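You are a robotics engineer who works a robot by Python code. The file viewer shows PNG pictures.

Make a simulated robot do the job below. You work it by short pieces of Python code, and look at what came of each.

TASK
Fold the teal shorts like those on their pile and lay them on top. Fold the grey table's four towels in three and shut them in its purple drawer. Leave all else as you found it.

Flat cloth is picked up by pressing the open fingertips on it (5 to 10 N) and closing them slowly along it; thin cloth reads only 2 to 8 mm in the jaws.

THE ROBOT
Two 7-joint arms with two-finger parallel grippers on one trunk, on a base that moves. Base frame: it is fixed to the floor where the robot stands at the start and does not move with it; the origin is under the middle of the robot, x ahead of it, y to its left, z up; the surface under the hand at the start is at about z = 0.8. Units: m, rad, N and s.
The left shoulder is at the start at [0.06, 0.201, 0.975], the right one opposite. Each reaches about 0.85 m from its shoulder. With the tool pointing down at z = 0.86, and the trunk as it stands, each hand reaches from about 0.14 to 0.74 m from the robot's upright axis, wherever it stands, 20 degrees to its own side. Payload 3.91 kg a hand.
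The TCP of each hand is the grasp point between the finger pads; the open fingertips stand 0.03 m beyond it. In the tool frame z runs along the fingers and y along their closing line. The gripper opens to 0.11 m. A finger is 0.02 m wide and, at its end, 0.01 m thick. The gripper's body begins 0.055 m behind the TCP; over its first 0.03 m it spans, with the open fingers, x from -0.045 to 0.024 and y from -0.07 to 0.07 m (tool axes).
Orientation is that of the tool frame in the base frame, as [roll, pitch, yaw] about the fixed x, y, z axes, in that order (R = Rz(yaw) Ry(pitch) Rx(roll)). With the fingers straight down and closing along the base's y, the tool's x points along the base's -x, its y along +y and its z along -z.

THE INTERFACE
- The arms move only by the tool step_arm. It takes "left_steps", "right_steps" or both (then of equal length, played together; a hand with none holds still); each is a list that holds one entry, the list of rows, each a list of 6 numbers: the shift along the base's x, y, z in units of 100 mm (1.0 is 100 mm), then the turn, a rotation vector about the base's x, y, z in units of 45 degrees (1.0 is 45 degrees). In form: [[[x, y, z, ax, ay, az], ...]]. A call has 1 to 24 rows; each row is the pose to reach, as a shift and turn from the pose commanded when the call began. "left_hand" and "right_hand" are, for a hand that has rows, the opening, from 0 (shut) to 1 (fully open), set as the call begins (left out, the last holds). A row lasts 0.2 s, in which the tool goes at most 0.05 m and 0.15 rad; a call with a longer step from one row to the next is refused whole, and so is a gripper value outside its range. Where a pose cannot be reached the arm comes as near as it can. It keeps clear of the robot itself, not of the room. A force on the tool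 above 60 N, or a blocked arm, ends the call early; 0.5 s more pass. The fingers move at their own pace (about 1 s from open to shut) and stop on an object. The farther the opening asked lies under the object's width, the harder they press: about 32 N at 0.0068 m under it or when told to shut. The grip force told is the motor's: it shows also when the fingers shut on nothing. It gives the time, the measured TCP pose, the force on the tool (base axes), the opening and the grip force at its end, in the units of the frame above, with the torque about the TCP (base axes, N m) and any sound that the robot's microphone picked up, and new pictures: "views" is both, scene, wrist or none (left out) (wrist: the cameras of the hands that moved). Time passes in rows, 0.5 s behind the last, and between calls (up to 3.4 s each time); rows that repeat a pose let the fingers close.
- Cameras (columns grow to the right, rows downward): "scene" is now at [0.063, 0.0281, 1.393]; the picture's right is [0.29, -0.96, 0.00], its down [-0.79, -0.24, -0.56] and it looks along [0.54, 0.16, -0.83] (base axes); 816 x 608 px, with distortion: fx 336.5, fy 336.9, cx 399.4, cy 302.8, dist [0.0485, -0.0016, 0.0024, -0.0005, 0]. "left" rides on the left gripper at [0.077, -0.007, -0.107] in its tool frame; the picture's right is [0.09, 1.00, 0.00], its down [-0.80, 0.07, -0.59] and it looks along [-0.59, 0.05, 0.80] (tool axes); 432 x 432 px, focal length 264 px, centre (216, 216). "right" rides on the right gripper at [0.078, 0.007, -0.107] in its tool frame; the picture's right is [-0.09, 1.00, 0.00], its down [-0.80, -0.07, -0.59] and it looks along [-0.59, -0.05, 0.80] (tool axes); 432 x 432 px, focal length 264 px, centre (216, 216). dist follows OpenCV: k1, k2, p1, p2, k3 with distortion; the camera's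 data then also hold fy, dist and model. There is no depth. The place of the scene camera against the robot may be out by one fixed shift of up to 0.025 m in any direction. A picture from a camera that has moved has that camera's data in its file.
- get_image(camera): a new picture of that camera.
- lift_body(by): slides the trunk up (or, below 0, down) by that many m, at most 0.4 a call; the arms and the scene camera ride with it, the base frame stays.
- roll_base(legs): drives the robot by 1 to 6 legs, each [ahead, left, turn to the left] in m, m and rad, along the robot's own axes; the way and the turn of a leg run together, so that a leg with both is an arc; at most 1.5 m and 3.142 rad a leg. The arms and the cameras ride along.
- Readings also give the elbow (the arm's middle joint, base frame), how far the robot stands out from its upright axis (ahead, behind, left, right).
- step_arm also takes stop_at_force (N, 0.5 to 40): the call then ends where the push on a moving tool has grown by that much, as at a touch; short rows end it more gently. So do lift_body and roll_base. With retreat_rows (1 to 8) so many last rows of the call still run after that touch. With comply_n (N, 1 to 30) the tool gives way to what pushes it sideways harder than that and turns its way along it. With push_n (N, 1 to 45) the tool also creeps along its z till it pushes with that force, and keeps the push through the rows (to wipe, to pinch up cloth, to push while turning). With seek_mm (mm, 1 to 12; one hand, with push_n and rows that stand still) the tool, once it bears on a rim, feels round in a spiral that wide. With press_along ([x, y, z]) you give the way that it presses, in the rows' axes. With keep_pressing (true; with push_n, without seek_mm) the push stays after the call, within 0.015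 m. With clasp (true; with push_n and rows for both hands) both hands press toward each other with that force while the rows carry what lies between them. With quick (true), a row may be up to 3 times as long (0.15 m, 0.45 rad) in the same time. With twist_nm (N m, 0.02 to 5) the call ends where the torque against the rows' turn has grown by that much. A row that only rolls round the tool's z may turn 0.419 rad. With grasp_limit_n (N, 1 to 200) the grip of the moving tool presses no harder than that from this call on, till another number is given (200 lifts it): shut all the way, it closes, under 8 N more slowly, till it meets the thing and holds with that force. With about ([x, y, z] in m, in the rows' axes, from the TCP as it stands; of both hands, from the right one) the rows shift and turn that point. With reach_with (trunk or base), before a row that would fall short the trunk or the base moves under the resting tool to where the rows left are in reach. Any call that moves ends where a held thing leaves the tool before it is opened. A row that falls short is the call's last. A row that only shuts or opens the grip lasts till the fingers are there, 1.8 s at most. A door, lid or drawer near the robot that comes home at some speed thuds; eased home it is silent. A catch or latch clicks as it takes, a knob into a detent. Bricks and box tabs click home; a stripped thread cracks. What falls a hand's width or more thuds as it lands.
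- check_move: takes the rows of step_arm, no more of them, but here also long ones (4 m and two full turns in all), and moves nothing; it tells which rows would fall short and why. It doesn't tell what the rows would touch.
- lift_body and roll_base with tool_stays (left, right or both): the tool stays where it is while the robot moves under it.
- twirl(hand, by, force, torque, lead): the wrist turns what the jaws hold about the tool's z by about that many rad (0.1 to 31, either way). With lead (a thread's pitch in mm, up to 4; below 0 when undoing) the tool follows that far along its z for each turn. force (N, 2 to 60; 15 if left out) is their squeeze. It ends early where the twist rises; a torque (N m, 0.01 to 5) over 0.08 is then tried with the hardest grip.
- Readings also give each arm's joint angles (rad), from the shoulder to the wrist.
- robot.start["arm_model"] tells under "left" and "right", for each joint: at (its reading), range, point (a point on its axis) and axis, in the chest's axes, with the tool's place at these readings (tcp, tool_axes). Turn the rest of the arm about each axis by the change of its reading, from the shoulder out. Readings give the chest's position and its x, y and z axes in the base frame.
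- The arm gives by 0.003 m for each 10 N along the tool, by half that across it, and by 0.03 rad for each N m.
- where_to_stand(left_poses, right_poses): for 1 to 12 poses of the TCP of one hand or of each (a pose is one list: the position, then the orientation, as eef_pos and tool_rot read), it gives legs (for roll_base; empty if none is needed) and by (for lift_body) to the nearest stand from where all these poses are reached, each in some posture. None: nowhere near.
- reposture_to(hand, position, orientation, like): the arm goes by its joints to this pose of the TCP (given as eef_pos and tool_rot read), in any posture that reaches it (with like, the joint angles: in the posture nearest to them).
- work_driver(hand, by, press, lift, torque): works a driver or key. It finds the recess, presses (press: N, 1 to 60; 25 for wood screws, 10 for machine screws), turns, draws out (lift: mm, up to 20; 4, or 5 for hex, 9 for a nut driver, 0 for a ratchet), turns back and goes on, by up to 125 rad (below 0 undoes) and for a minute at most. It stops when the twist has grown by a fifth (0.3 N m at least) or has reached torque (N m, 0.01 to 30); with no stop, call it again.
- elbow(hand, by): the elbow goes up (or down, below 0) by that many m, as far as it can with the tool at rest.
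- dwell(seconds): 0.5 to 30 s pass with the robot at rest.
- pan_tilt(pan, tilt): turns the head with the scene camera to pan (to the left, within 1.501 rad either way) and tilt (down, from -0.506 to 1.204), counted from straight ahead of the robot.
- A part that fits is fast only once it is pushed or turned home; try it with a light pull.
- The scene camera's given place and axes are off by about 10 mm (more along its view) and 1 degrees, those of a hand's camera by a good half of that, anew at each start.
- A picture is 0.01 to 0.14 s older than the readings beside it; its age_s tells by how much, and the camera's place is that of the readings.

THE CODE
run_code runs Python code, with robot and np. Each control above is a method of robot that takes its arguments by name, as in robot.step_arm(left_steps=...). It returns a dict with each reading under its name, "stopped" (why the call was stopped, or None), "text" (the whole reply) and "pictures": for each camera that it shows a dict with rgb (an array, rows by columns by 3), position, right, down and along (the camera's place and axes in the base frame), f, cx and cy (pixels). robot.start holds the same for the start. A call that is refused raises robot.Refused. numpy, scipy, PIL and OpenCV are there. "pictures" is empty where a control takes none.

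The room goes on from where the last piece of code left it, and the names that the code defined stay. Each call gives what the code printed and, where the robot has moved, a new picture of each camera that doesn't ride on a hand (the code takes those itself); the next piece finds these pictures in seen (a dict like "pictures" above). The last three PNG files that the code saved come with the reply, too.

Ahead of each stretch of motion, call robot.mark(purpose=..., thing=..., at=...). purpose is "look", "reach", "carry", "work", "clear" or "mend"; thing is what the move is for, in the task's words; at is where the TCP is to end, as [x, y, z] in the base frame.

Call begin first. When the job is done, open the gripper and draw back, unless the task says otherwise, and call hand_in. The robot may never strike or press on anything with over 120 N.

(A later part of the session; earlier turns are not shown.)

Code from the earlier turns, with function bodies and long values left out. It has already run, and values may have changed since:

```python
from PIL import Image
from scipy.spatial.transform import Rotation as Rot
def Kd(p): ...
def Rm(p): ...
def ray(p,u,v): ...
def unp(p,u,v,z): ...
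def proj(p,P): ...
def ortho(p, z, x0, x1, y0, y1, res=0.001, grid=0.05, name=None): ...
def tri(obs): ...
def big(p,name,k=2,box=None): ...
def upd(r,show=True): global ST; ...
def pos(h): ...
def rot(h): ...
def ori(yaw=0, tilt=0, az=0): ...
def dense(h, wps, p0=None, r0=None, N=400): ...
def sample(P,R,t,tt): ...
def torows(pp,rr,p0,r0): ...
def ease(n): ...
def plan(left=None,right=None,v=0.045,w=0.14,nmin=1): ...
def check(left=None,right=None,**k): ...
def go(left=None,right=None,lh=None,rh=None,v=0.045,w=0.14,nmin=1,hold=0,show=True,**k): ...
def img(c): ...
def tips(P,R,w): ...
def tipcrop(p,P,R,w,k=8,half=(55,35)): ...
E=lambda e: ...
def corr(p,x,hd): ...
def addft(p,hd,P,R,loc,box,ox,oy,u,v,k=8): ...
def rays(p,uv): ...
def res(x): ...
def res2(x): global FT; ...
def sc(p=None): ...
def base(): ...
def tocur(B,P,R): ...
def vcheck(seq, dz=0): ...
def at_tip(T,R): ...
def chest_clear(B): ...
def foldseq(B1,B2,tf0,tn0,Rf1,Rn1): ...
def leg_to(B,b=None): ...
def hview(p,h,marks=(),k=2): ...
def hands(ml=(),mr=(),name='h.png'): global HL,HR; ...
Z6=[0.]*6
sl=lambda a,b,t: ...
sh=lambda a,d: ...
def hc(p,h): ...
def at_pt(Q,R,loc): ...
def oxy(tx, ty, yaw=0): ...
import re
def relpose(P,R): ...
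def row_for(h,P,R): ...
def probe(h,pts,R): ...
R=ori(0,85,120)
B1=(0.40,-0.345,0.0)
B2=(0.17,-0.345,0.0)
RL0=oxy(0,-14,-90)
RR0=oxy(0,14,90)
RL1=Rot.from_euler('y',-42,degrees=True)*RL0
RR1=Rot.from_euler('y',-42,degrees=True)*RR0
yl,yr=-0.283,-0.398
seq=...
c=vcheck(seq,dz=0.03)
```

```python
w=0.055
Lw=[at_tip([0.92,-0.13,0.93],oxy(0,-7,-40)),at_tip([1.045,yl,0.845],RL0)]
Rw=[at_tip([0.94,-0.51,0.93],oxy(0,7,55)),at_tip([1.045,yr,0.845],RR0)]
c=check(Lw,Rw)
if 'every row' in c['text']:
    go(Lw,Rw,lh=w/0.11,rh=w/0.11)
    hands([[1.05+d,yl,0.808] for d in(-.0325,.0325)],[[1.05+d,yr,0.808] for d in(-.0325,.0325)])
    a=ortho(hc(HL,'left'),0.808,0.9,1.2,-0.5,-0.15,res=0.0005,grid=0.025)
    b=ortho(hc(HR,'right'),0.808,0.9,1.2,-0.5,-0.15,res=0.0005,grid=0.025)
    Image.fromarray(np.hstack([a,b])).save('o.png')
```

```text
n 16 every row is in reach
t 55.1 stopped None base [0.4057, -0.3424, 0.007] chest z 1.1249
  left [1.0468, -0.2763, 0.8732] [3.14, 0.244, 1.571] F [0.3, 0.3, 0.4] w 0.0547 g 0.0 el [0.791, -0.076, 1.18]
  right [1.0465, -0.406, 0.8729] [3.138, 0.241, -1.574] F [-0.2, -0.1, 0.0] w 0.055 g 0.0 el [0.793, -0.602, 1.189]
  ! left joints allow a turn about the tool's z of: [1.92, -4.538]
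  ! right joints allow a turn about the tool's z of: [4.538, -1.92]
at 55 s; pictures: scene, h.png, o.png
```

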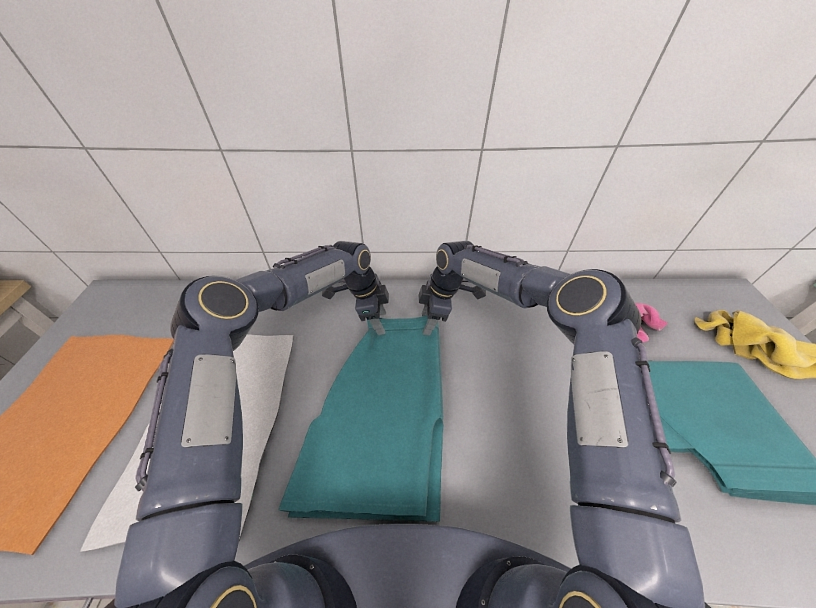

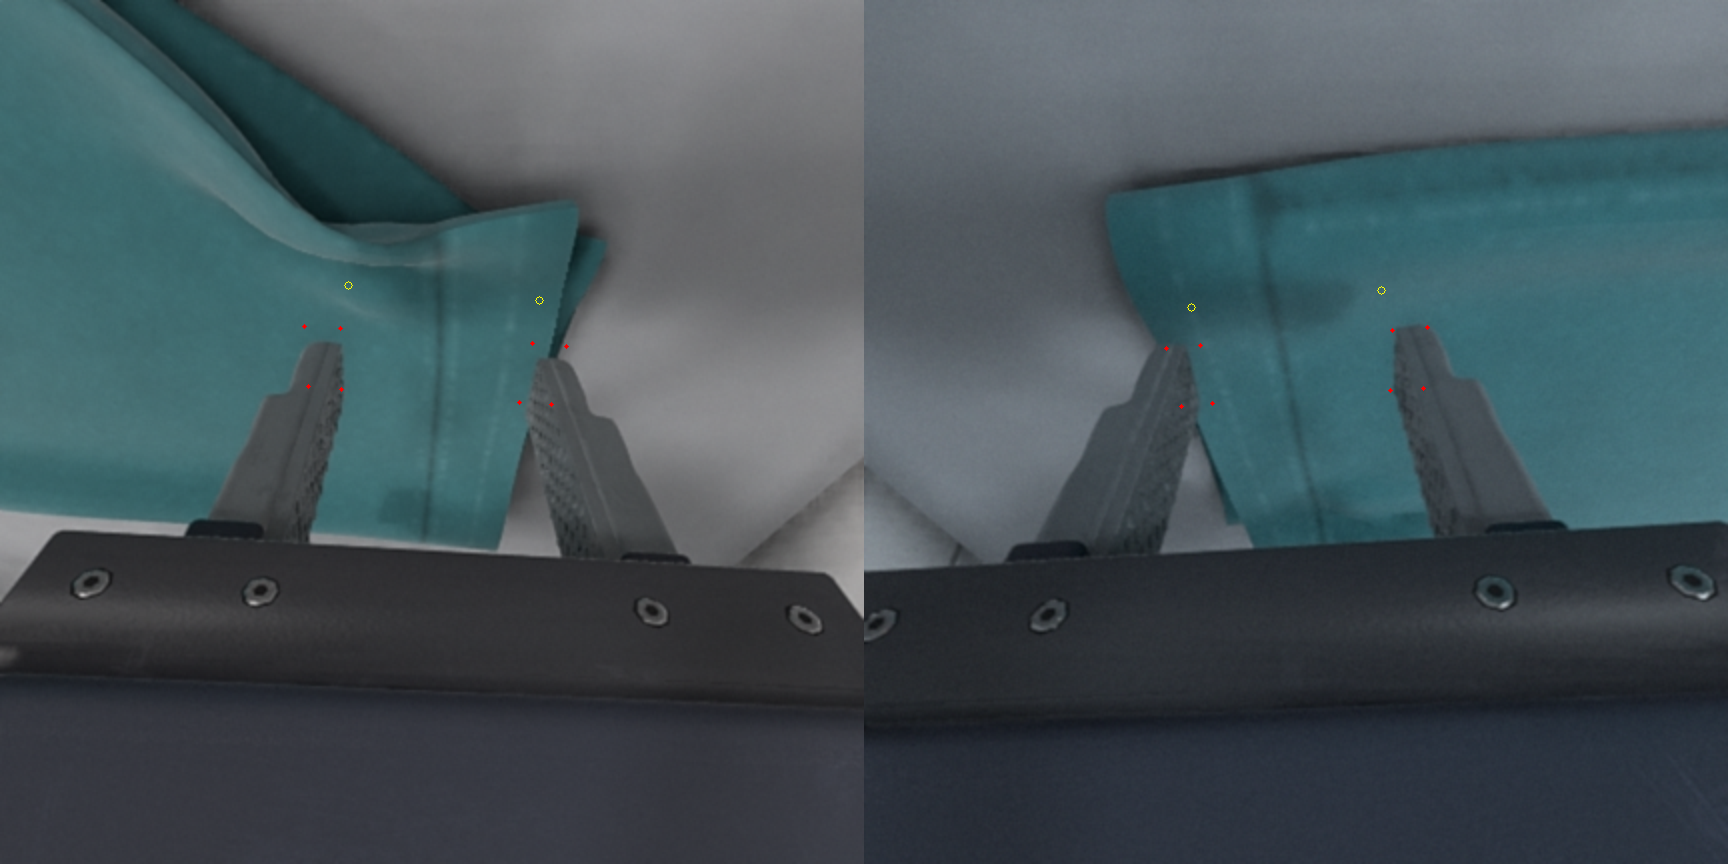

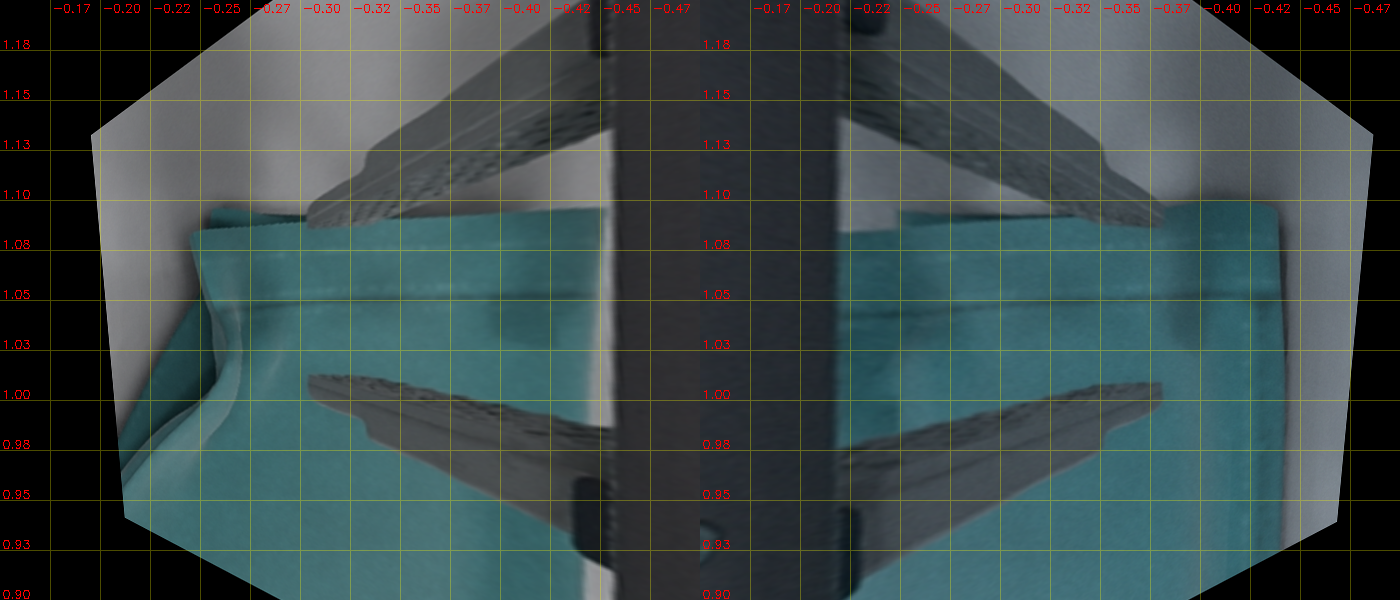

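```python
def press(hs,n=8,rows=6,**k):
    a={h+'_steps':[[Z6]*rows] for h in hs}
    return upd(robot.step_arm(**a,push_n=n,press_along=[0,0,-1],**k))
def pinch(hs,n=8,rows=4,**k):
    a={h+'_steps':[[Z6]*rows] for h in hs}; a.update({h+'_hand':0 for h in hs})
    return upd(robot.step_arm(**a,push_n=n,press_along=[0,0,-1],**k))
go([at_tip([1.045,yl,0.813],RL0)],[at_tip([1.049,yr,0.813],RR0)],nmin=2,show=False)
r=press(['left','right'],8,6)
if min(r['left_contact_force'][2],r['right_contact_force'][2])>3.5:
    r=pinch(['left','right'],8)
hands()
```

```text
t 57.3 stopped None base [0.4057, -0.3424, 0.007] chest z 1.1256
  left [1.0452, -0.2754, 0.8361] [3.133, 0.244, 1.569] F [0.3, 0.5, 8.1] w 0.0547 g 0.0 el [0.794, -0.079, 1.158]
  right [1.049, -0.4059, 0.8357] [-3.138, 0.25, -1.573] F [-1.7, -0.7, 8.2] w 0.055 g 0.0 el [0.798, -0.6, 1.16]
  ! left joints allow a turn about the tool's z of: [1.92, -4.538]
  ! right joints allow a turn about the tool's z of: [4.538, -1.92]
t 59.9 stopped None base [0.4057, -0.3424, 0.007] chest z 1.1255
  left [1.0457, -0.2755, 0.8366] [3.136, 0.253, 1.573] F [1.4, -1.6, 7.9] w 0.0122 g 32.1 el [0.794, -0.079, 1.158]
  right [1.0492, -0.4047, 0.8376] [-3.136, 0.25, -1.569] F [0.2, 1.5, 8.1] w 0.0128 g 32.3 el [0.798, -0.599, 1.161]
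  ! left joints allow a turn about the tool's z of: [1.92, -4.538]
  ! right joints allow a turn about the tool's z of: [4.538, -1.92]
at 60 s; pictures: scene, h.png
```

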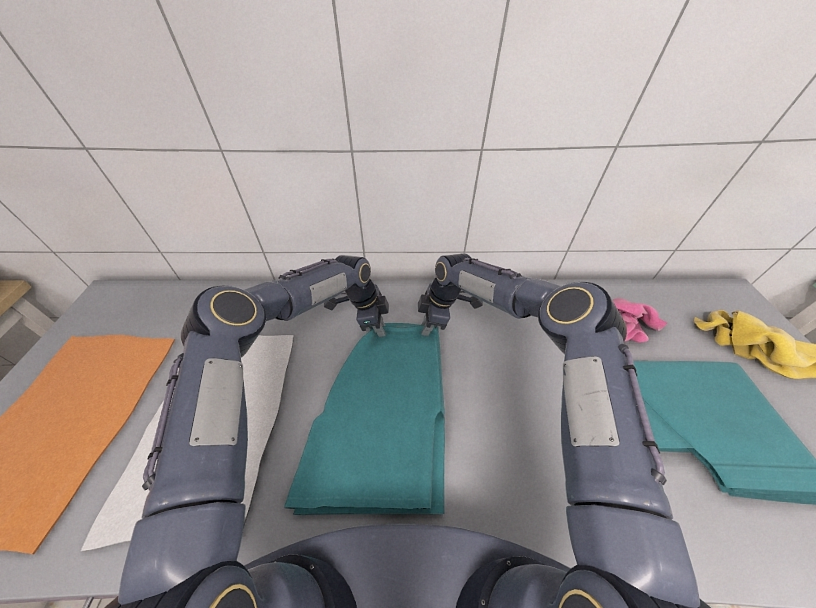

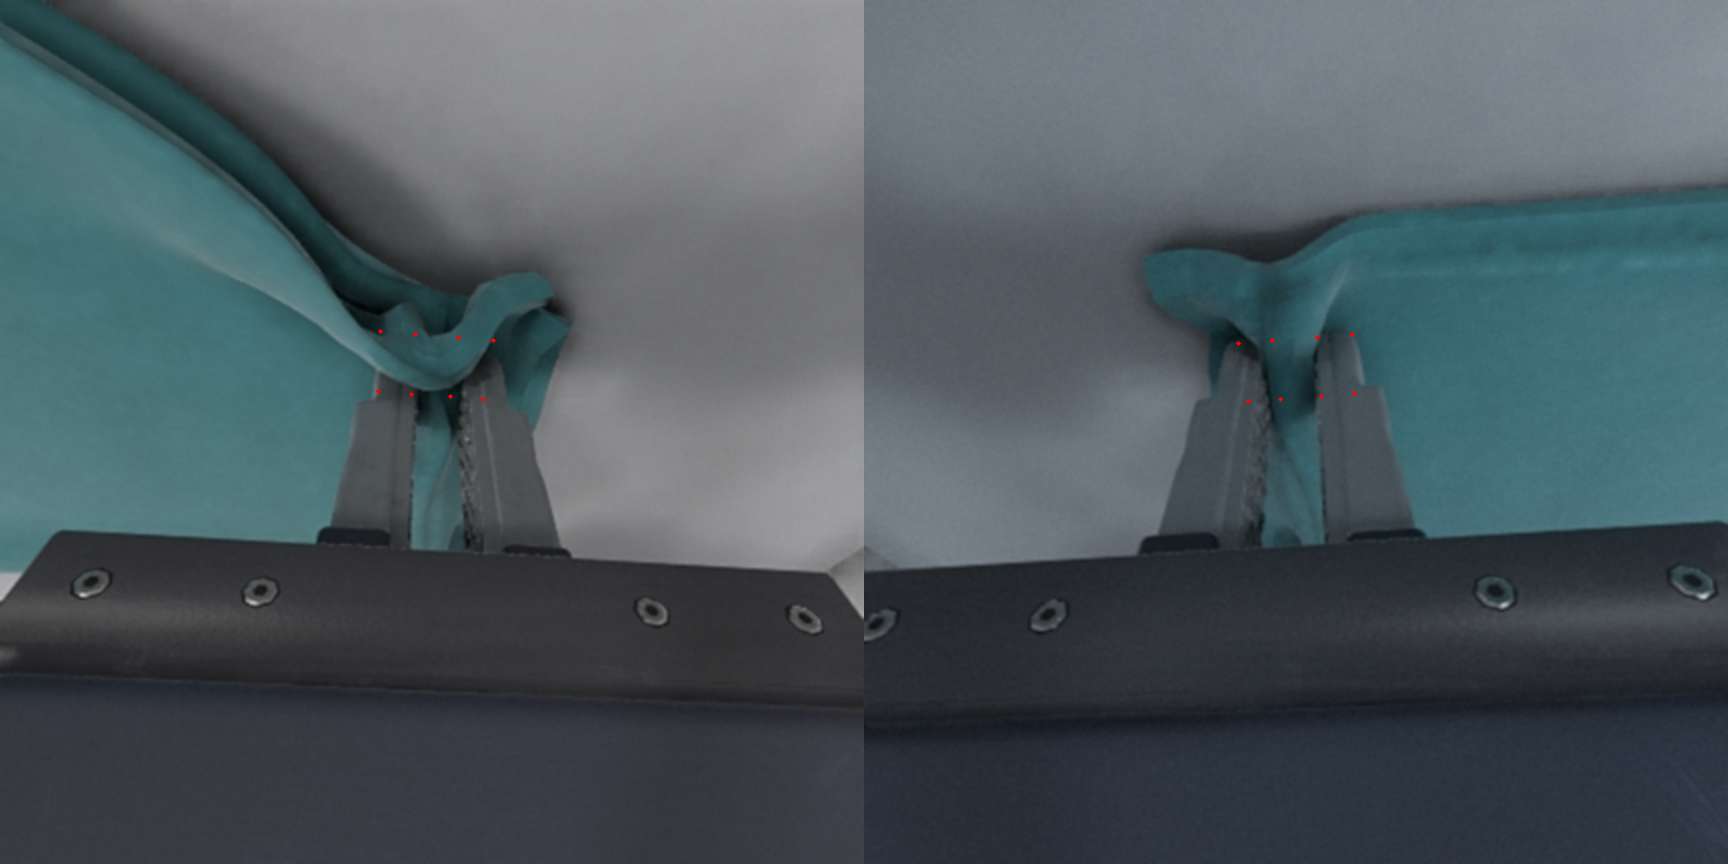

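```python
C11=sc(seen['scene'])
a=ortho(C11,0.806,0.55,1.2,-0.6,0.0,res=0.0007)
robot.mark(purpose='work',thing='the teal shorts',at=[0.62,yl,0.85])
Lw=[at_tip([1.032,yl,0.855],sl(RL0,RL1,.08)),at_tip([0.945,yl+0.002,0.945],sl(RL0,RL1,.35))]
Rw=[at_tip([1.036,yr,0.855],sl(RR0,RR1,.08)),at_tip([0.947,yr+0.002,0.945],sl(RR0,RR1,.35))]
c=check(Lw,Rw,v=0.03)
if 'every row' in c['text']:
    go(Lw,Rw,v=0.03); hands()
    b=ortho(sc(),0.806,0.55,1.2,-0.6,0.0,res=0.0007)
    Image.fromarray(np.hstack([a,b])).save('o.png')
```

```text
n 8 every row is in reach
t 62.0 stopped None base [0.4057, -0.3424, 0.007] chest z 1.125
  left [0.9361, -0.2735, 0.9692] [2.883, 0.234, 1.508] F [0.7, -1.0, -0.5] w 0.0061 g 13.0 el [0.708, -0.024, 1.326]
  right [0.9389, -0.4041, 0.9687] [-2.882, 0.234, -1.51] F [0.1, 1.5, -0.6] w 0.0122 g 31.6 el [0.712, -0.648, 1.334]
  ! left joints allow a turn about the tool's z of: [2.443, -5.236]
  ! right joints allow a turn about the tool's z of: [5.236, -2.443]
at 62 s; pictures: scene, h.png, o.png
```

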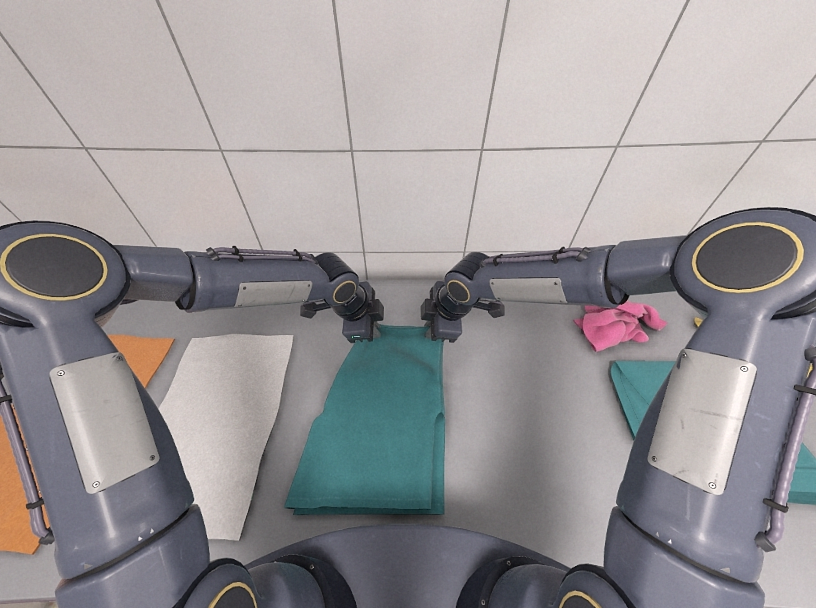

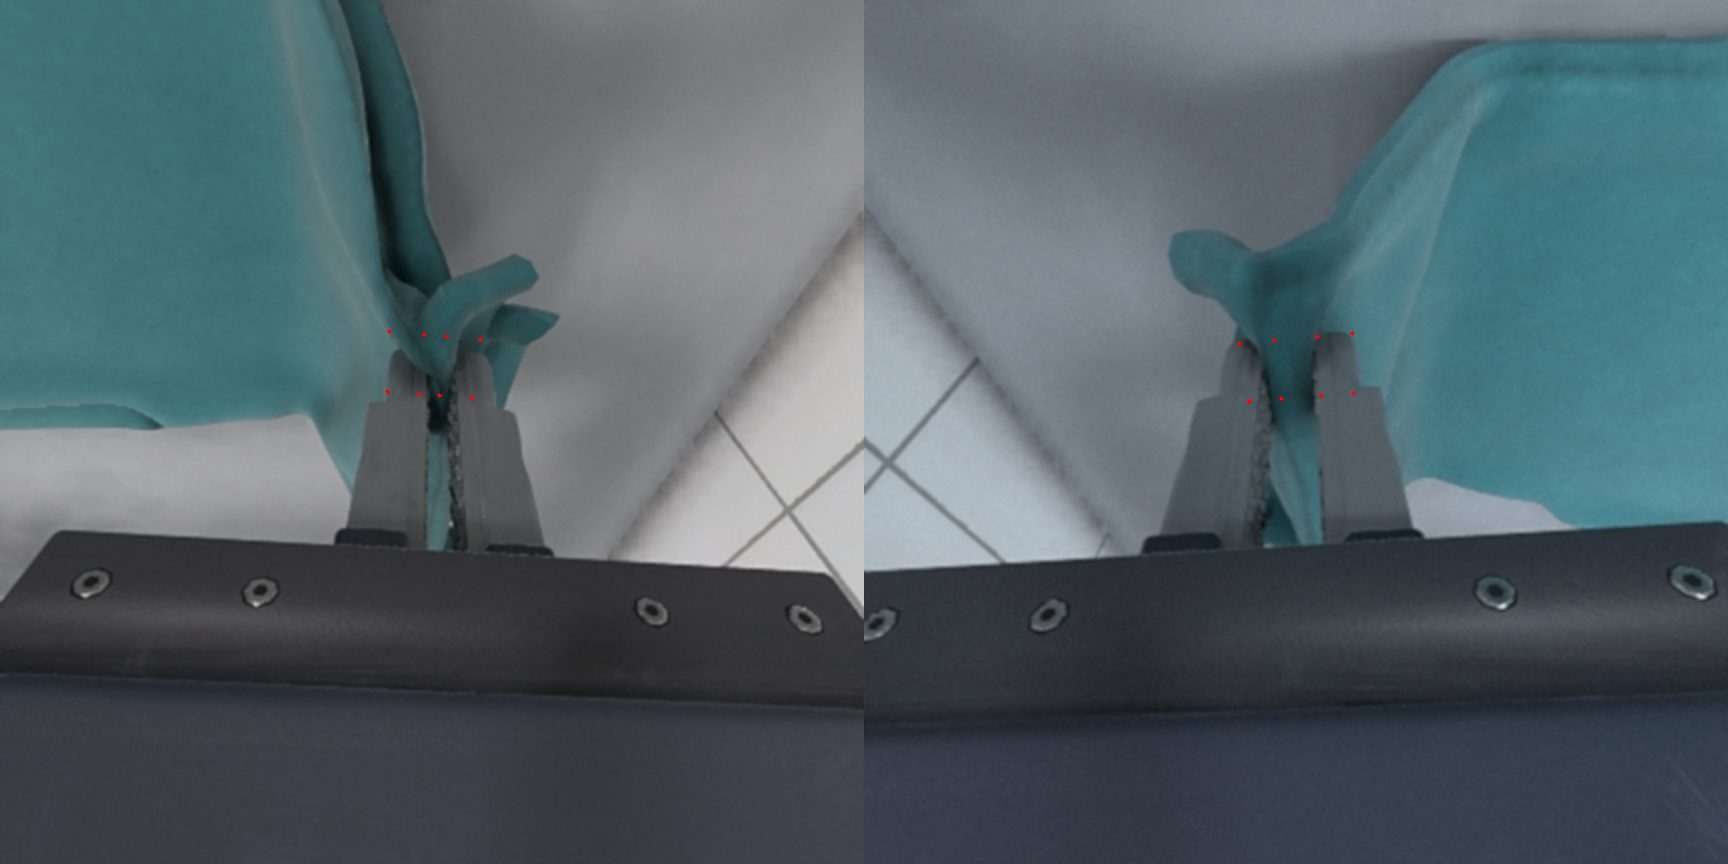

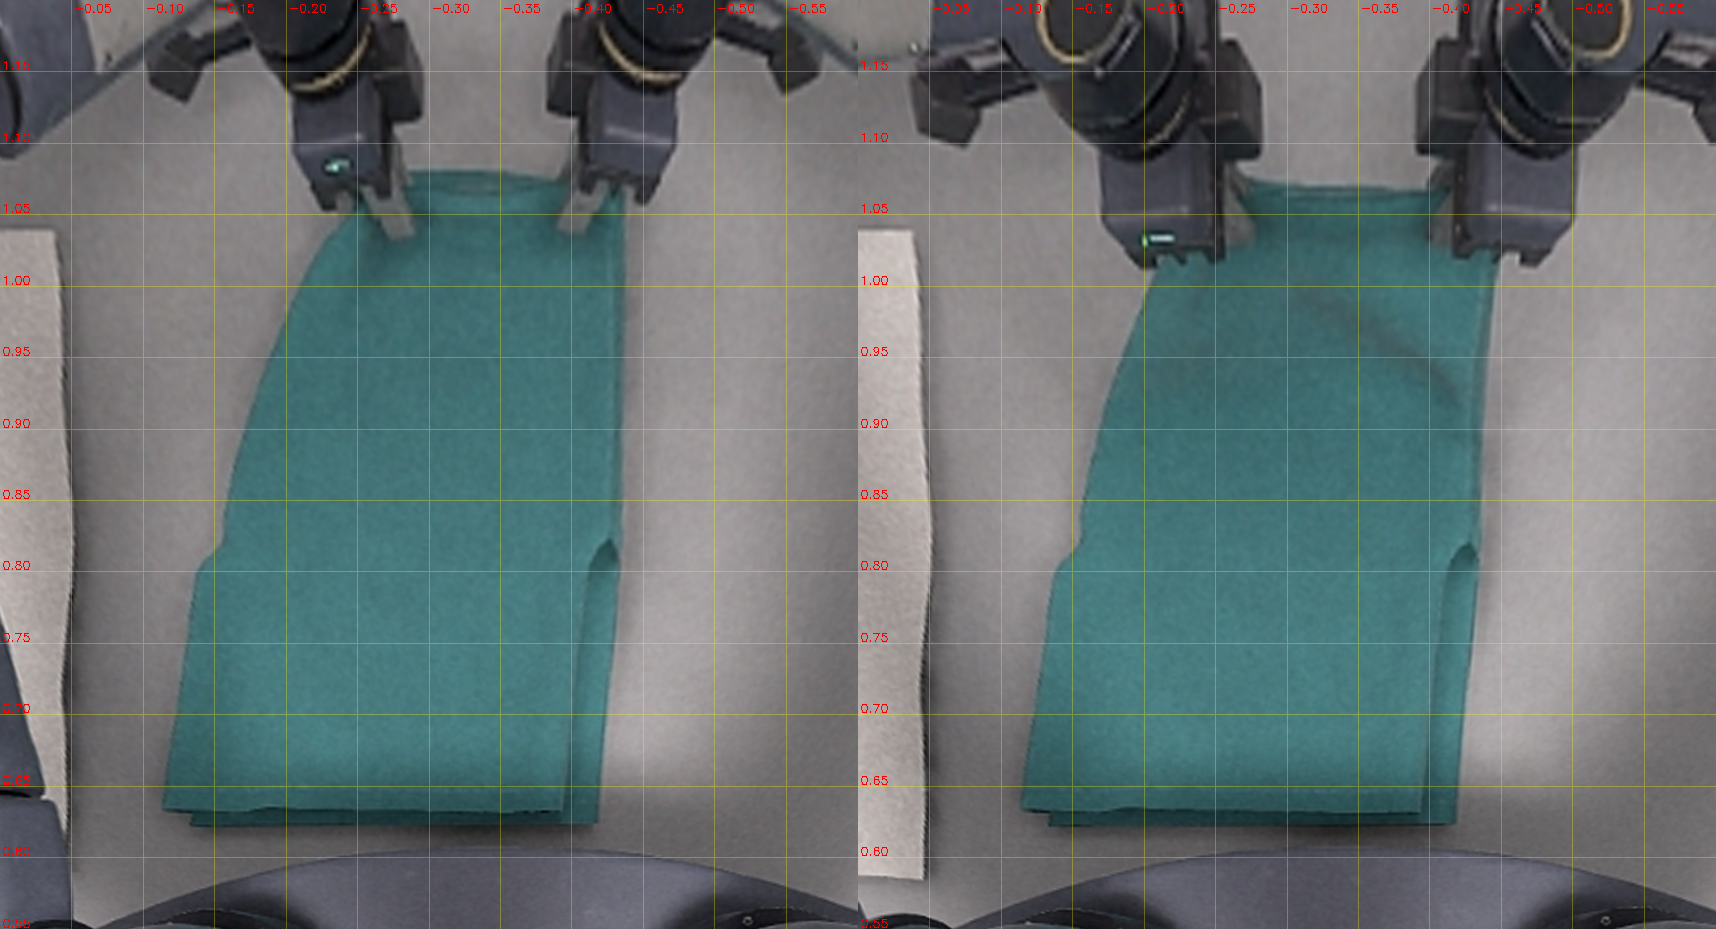

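```python
b=base(); r=upd(robot.roll_base(legs=[leg_to((b[0]-0.225,b[1]+0.003,b[2]))]))
hands(); C12=sc(r['pictures']['scene']); ortho(C12,0.806,0.5,1.1,-0.6,0.0,res=0.0007,name='o.png');
```

```text
t 64.0 stopped None base [0.1813, -0.3427, -0.001] chest z 1.1249
  left [0.7111, -0.2703, 0.9684] [2.887, 0.234, 1.508] F [0.5, -1.5, -0.9] w 0.0061 g 13.1 el [0.482, -0.02, 1.325]
  right [0.7137, -0.4007, 0.9674] [-2.885, 0.234, -1.511] F [0.1, 1.3, -0.6] w 0.0122 g 31.7 el [0.485, -0.644, 1.333]
at 65 s; pictures: scene, h.png, o.png
```

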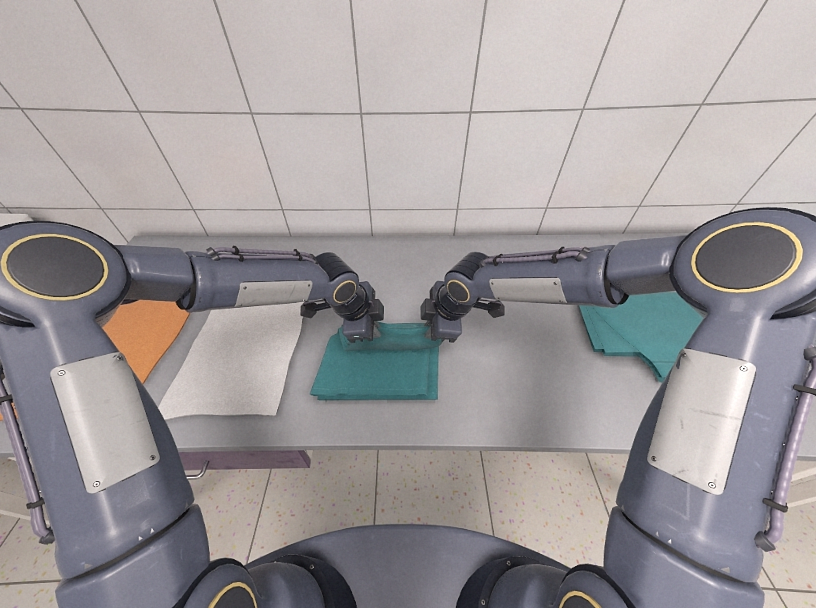

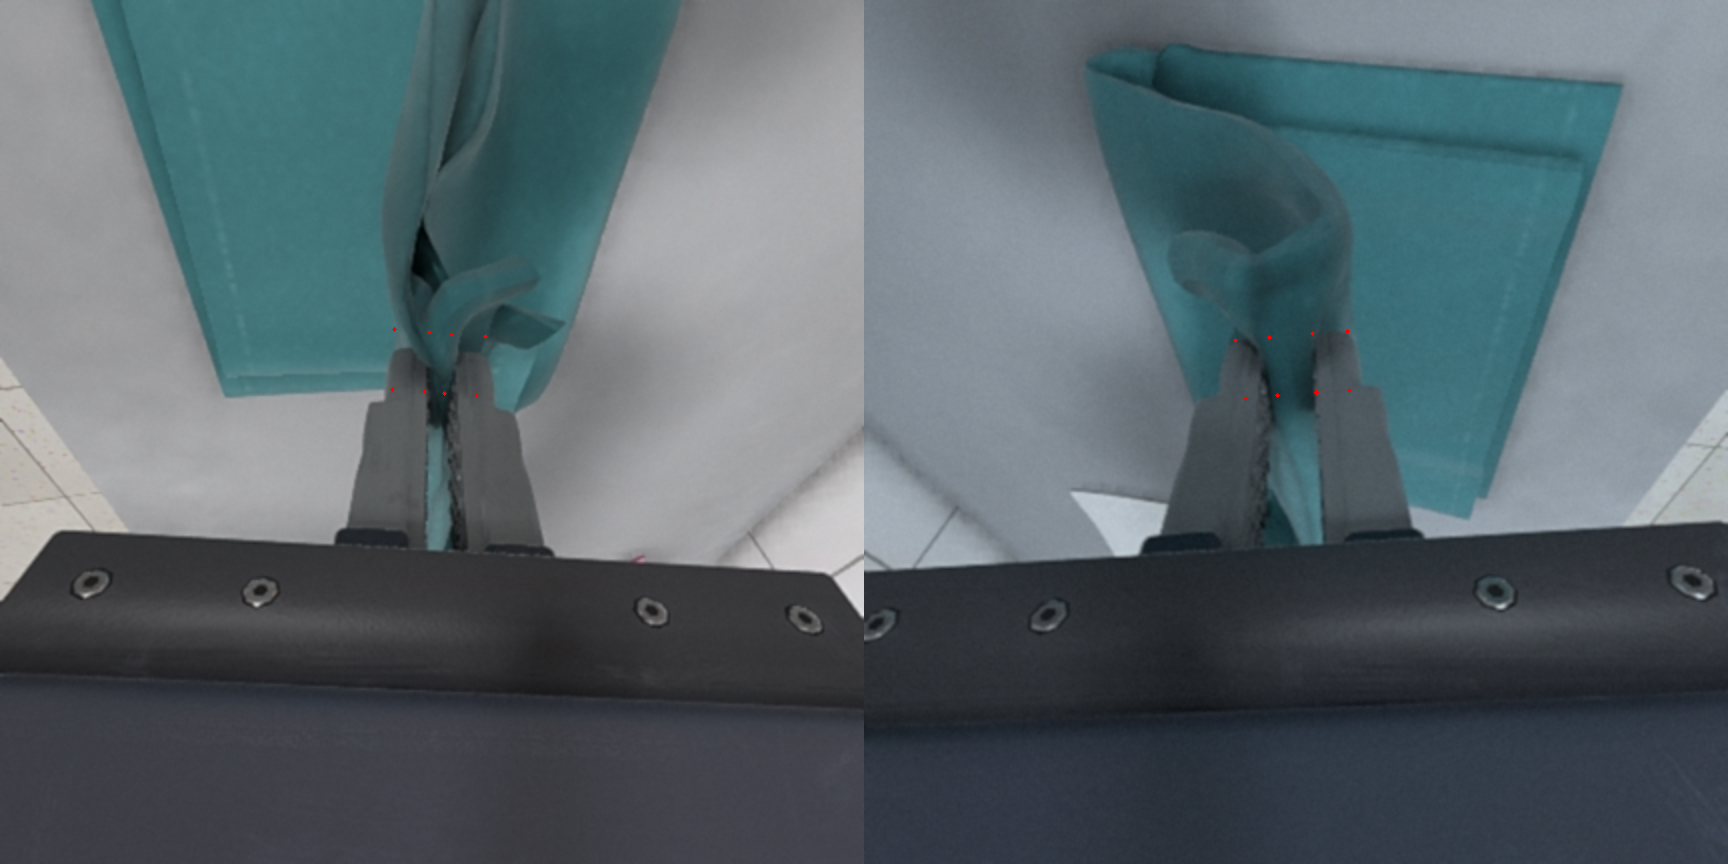

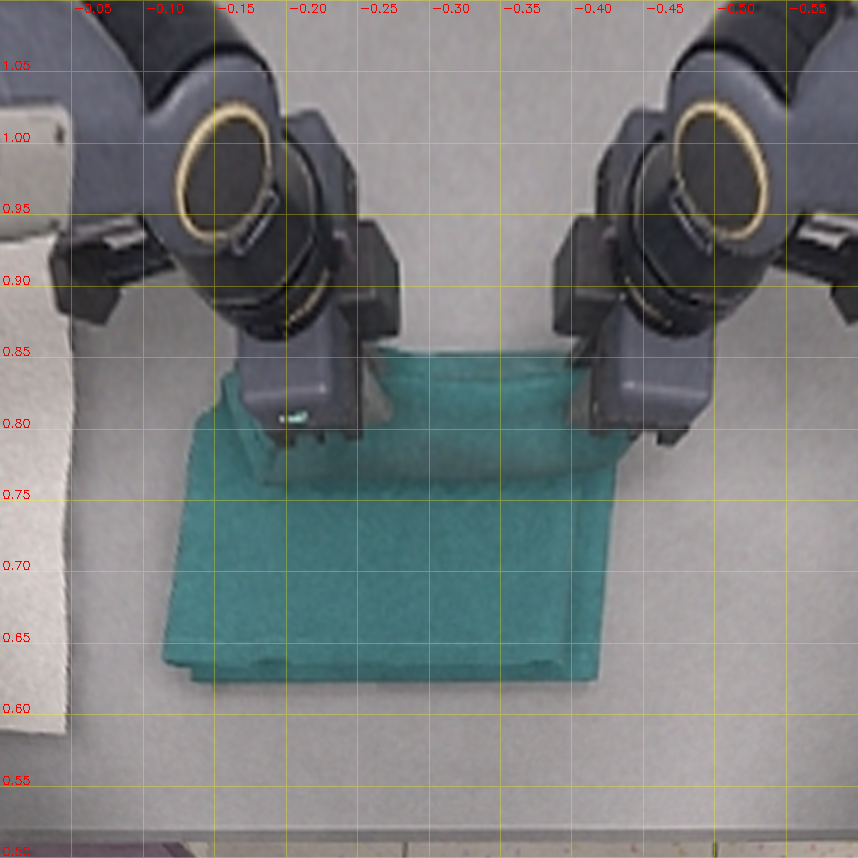

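```python
RL1=Rot.from_euler('y',-46,degrees=True)*RL0;RR1=Rot.from_euler('y',-46,degrees=True)*RR0
Lw=[at_tip([0.66,-0.279,0.89],sl(RL0,RL1,.75)),at_tip([0.63,-0.28,0.832],RL1)]
Rw=[at_tip([0.66,-0.394,0.89],sl(RR0,RR1,.75)),at_tip([0.632,-0.395,0.832],RR1)]
c=check(Lw,Rw,v=0.03)
if 'every row' in c['text']:
    go(Lw,Rw,v=0.03); hands()
    ortho(sc(),0.812,0.5,1.1,-0.6,0.0,res=0.0007,name='o.png')
```

```text
n 8 every row is in reach
t 68.6 stopped None base [0.1814, -0.3427, -0.001] chest z 1.1254
  left [0.6068, -0.2733, 0.8532] [2.318, 0.166, 1.391] F [0.5, -1.7, -0.6] w 0.0051 g 31.7 el [0.456, -0.349, 1.277]
  right [0.6089, -0.4021, 0.8531] [-2.323, 0.171, -1.393] F [0.3, 1.7, -0.6] w 0.0077 g 27.8 el [0.515, -0.456, 1.3]
  ! left joints allow a turn about the tool's z of: [0.0, -6.283]
  ! right joints allow a turn about the tool's z of: [6.283, 0.0]
at 69 s; pictures: scene, h.png, o.png
```

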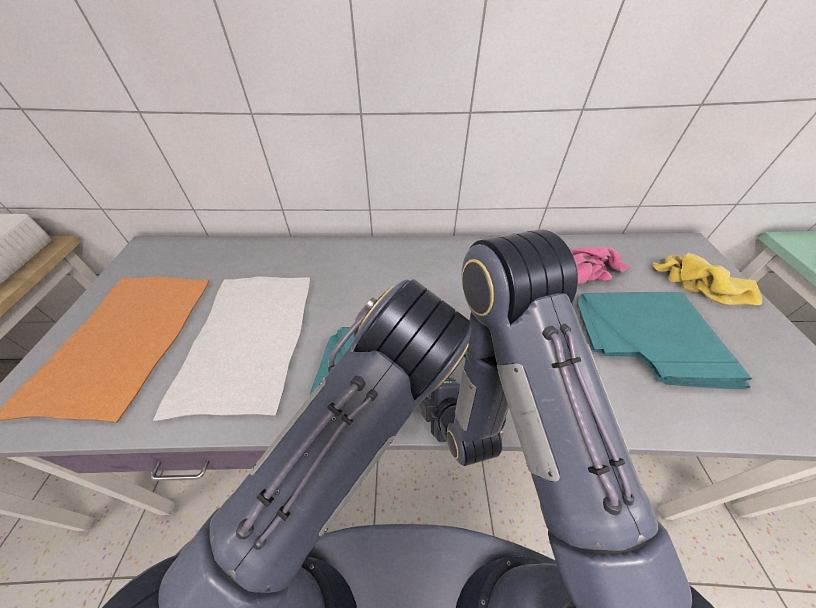

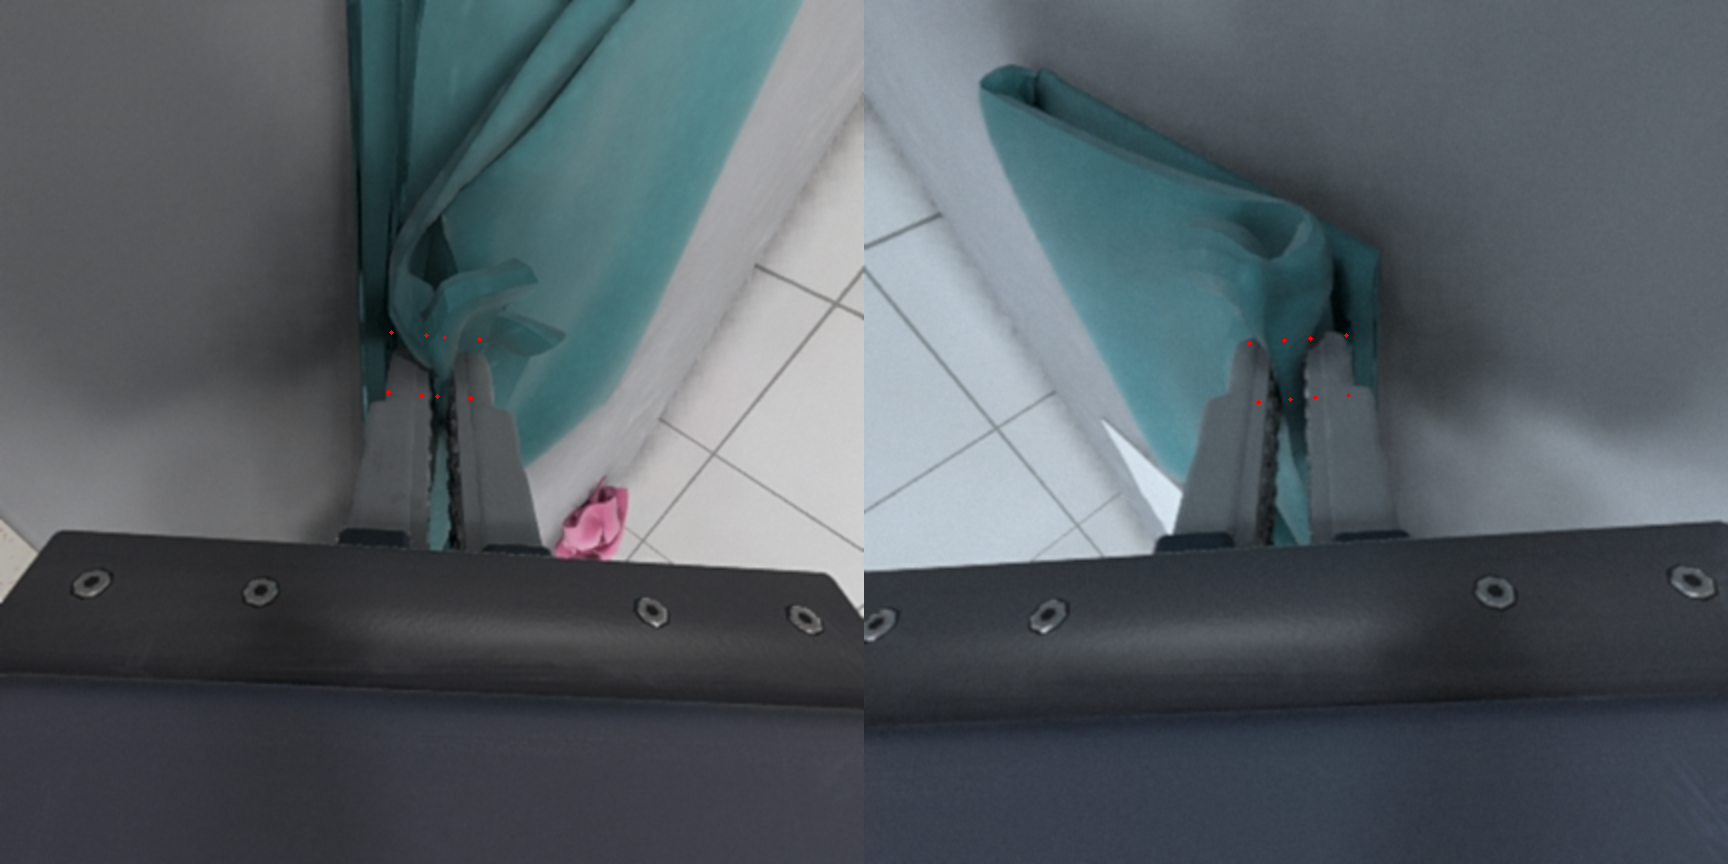

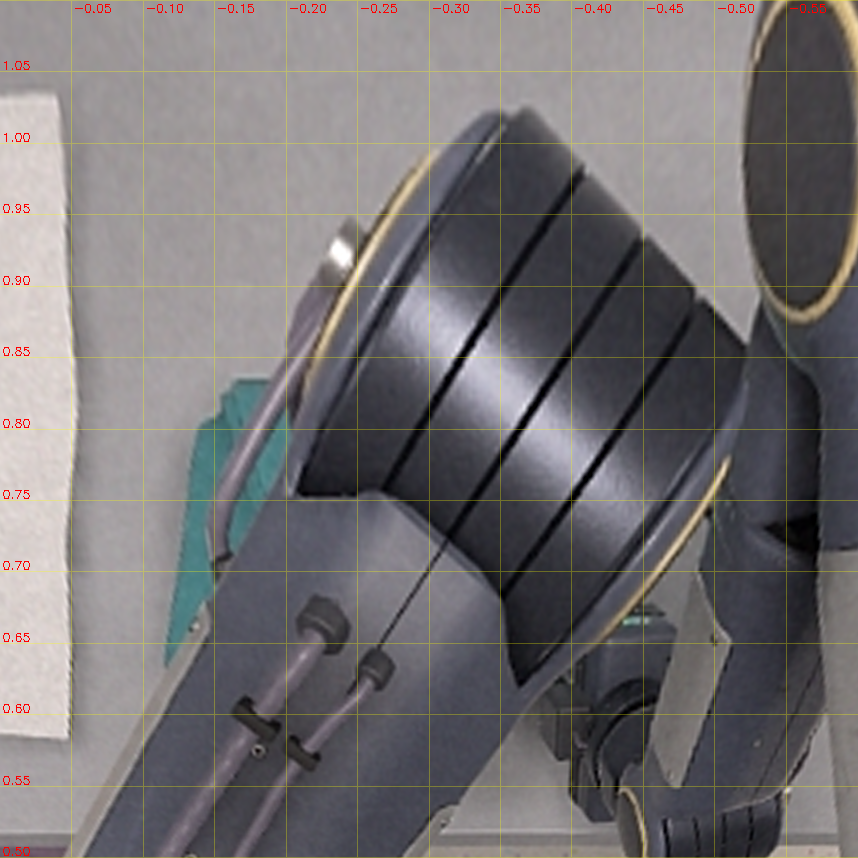

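```python
robot.mark(purpose='clear',thing='the teal shorts',at=list(map(float,pos('left')+[-0.08,0,0.01])))
r=go([(pos('left')+[0,0,0.004],None)],[(pos('right')+[0,0,0.004],None)],lh=0.42,rh=0.42,nmin=3)
hands()
```

```text
t 70.4 stopped None base [0.1814, -0.3427, -0.001] chest z 1.1253
  left [0.6071, -0.2728, 0.857] [2.321, 0.168, 1.391] F [0.4, -0.2, -1.0] w 0.0458 g 0.1 el [0.454, -0.346, 1.282]
  right [0.6092, -0.4025, 0.857] [-2.325, 0.173, -1.395] F [0.1, 0.0, -0.8] w 0.0458 g 0.1 el [0.513, -0.458, 1.304]
  ! left joints allow a turn about the tool's z of: [0.0, -6.283]
  ! right joints allow a turn about the tool's z of: [6.283, 0.0]
at 71 s; pictures: scene, h.png
```

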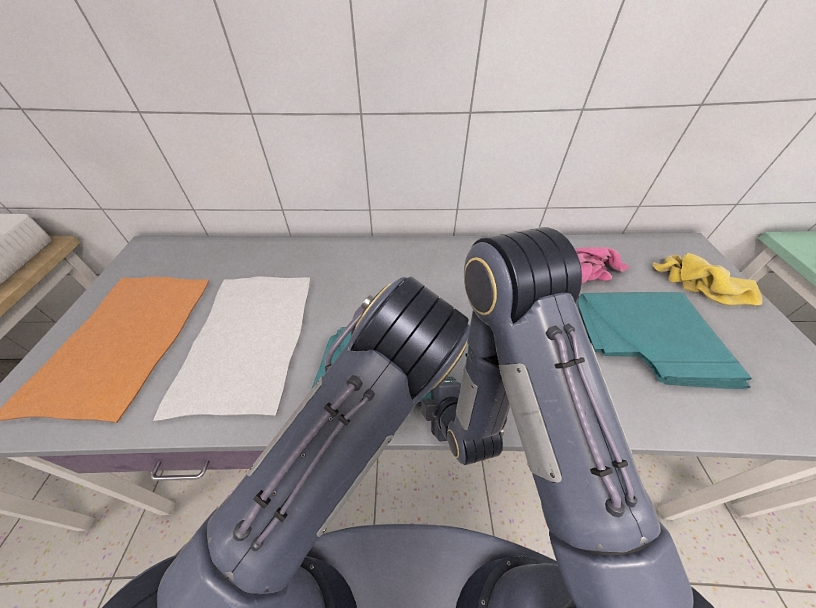

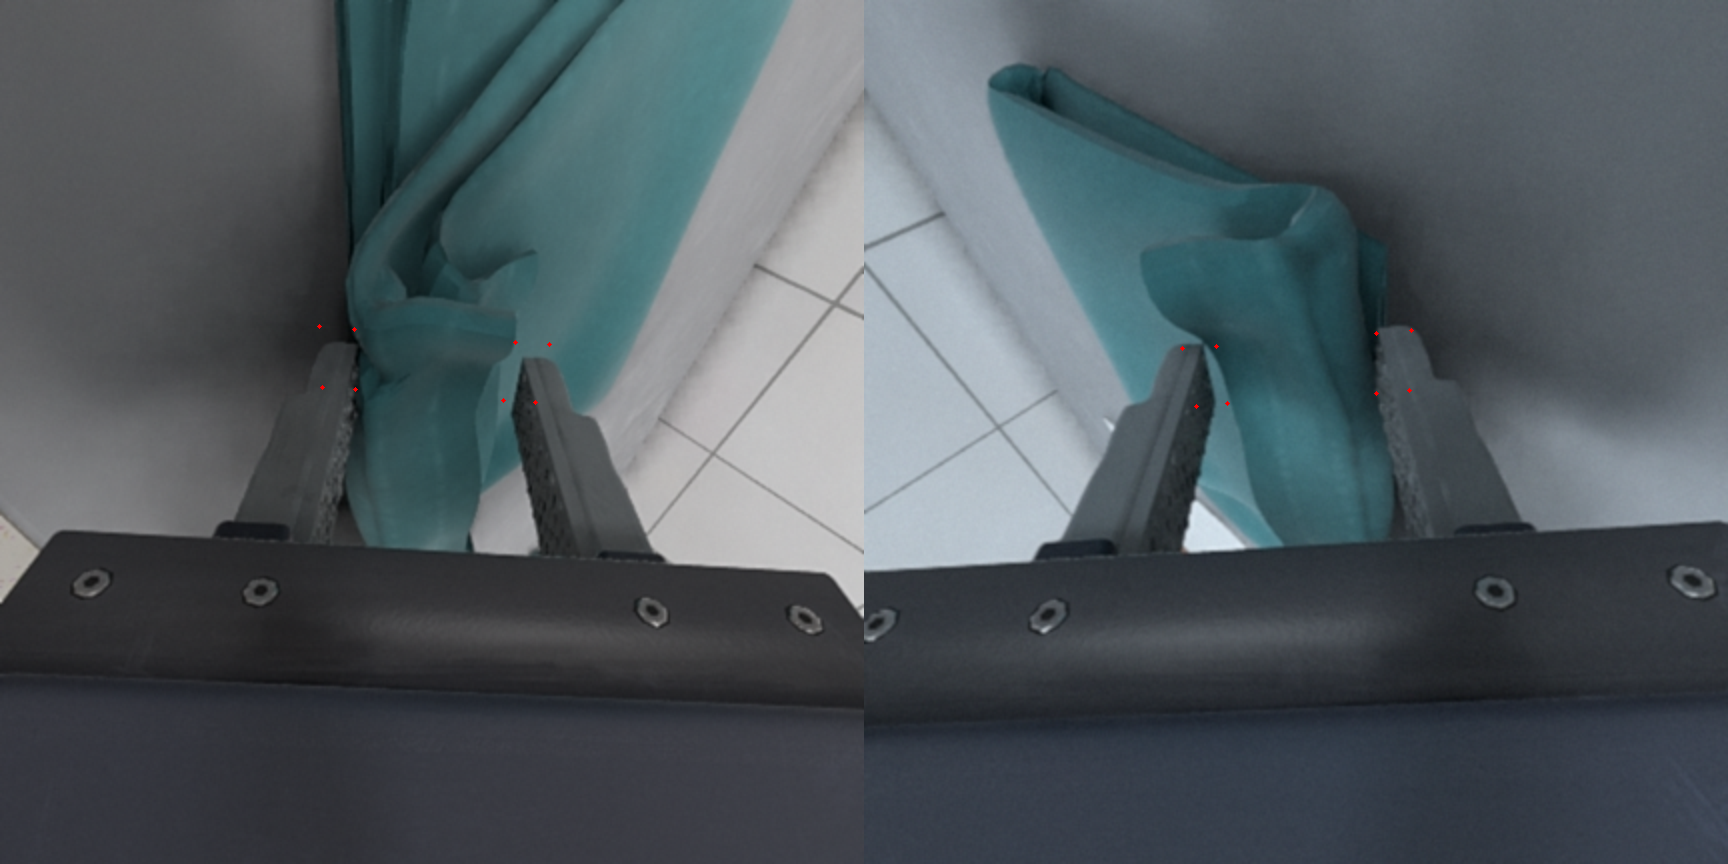

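```python
w=0.08
def Ry(R,t): return Rot.from_euler('y',-t,degrees=True)*R
path=[(0.672,0.858,20),(0.678,0.827,-8),(0.585,0.822,-25),(0.555,0.85,-25)]
Lw=[at_pt([x,-0.285,z],Ry(RL0,t),[0,w/2,0.03]) for x,z,t in path]+[at_tip([0.66,-0.12,0.93],RL0)]
Rw=[at_pt([x,-0.397,z],Ry(RR0,t),[0,-w/2,0.03]) for x,z,t in path]+[at_tip([0.66,-0.52,0.93],RR0)]
c=check(Lw[:4],Rw[:4],v=0.03);c2=check(Lw,Rw,v=0.035)
if 'every row' in c['text']:
    robot.mark(purpose='work',thing='the teal shorts',at=list(map(float,Lw[3][0])))
    go(Lw[:4],Rw[:4],lh=w/0.11,rh=w/0.11,v=0.03); hands()
    ortho(sc(),0.812,0.5,1.1,-0.6,0.0,res=0.0007,name='o.png')
```

```text
n 18 every row is in reach
n 35 every row is in reach
t 74.9 stopped None base [0.1814, -0.3427, -0.001] chest z 1.1253
  left [0.5318, -0.278, 0.8935] [-2.698, 0.218, 1.676] F [0.9, 0.5, 0.4] w 0.0797 g 0.1 el [0.509, -0.037, 1.298]
  right [0.5309, -0.4036, 0.8937] [2.703, 0.218, -1.67] F [0.1, 0.1, 0.3] w 0.0797 g 0.0 el [0.495, -0.558, 1.346]
  ! left joints allow a turn about the tool's z of: [2.618, -5.236]
  ! right joints allow a turn about the tool's z of: [5.236, -2.618]
at 75 s; pictures: scene, h.png, o.png
```

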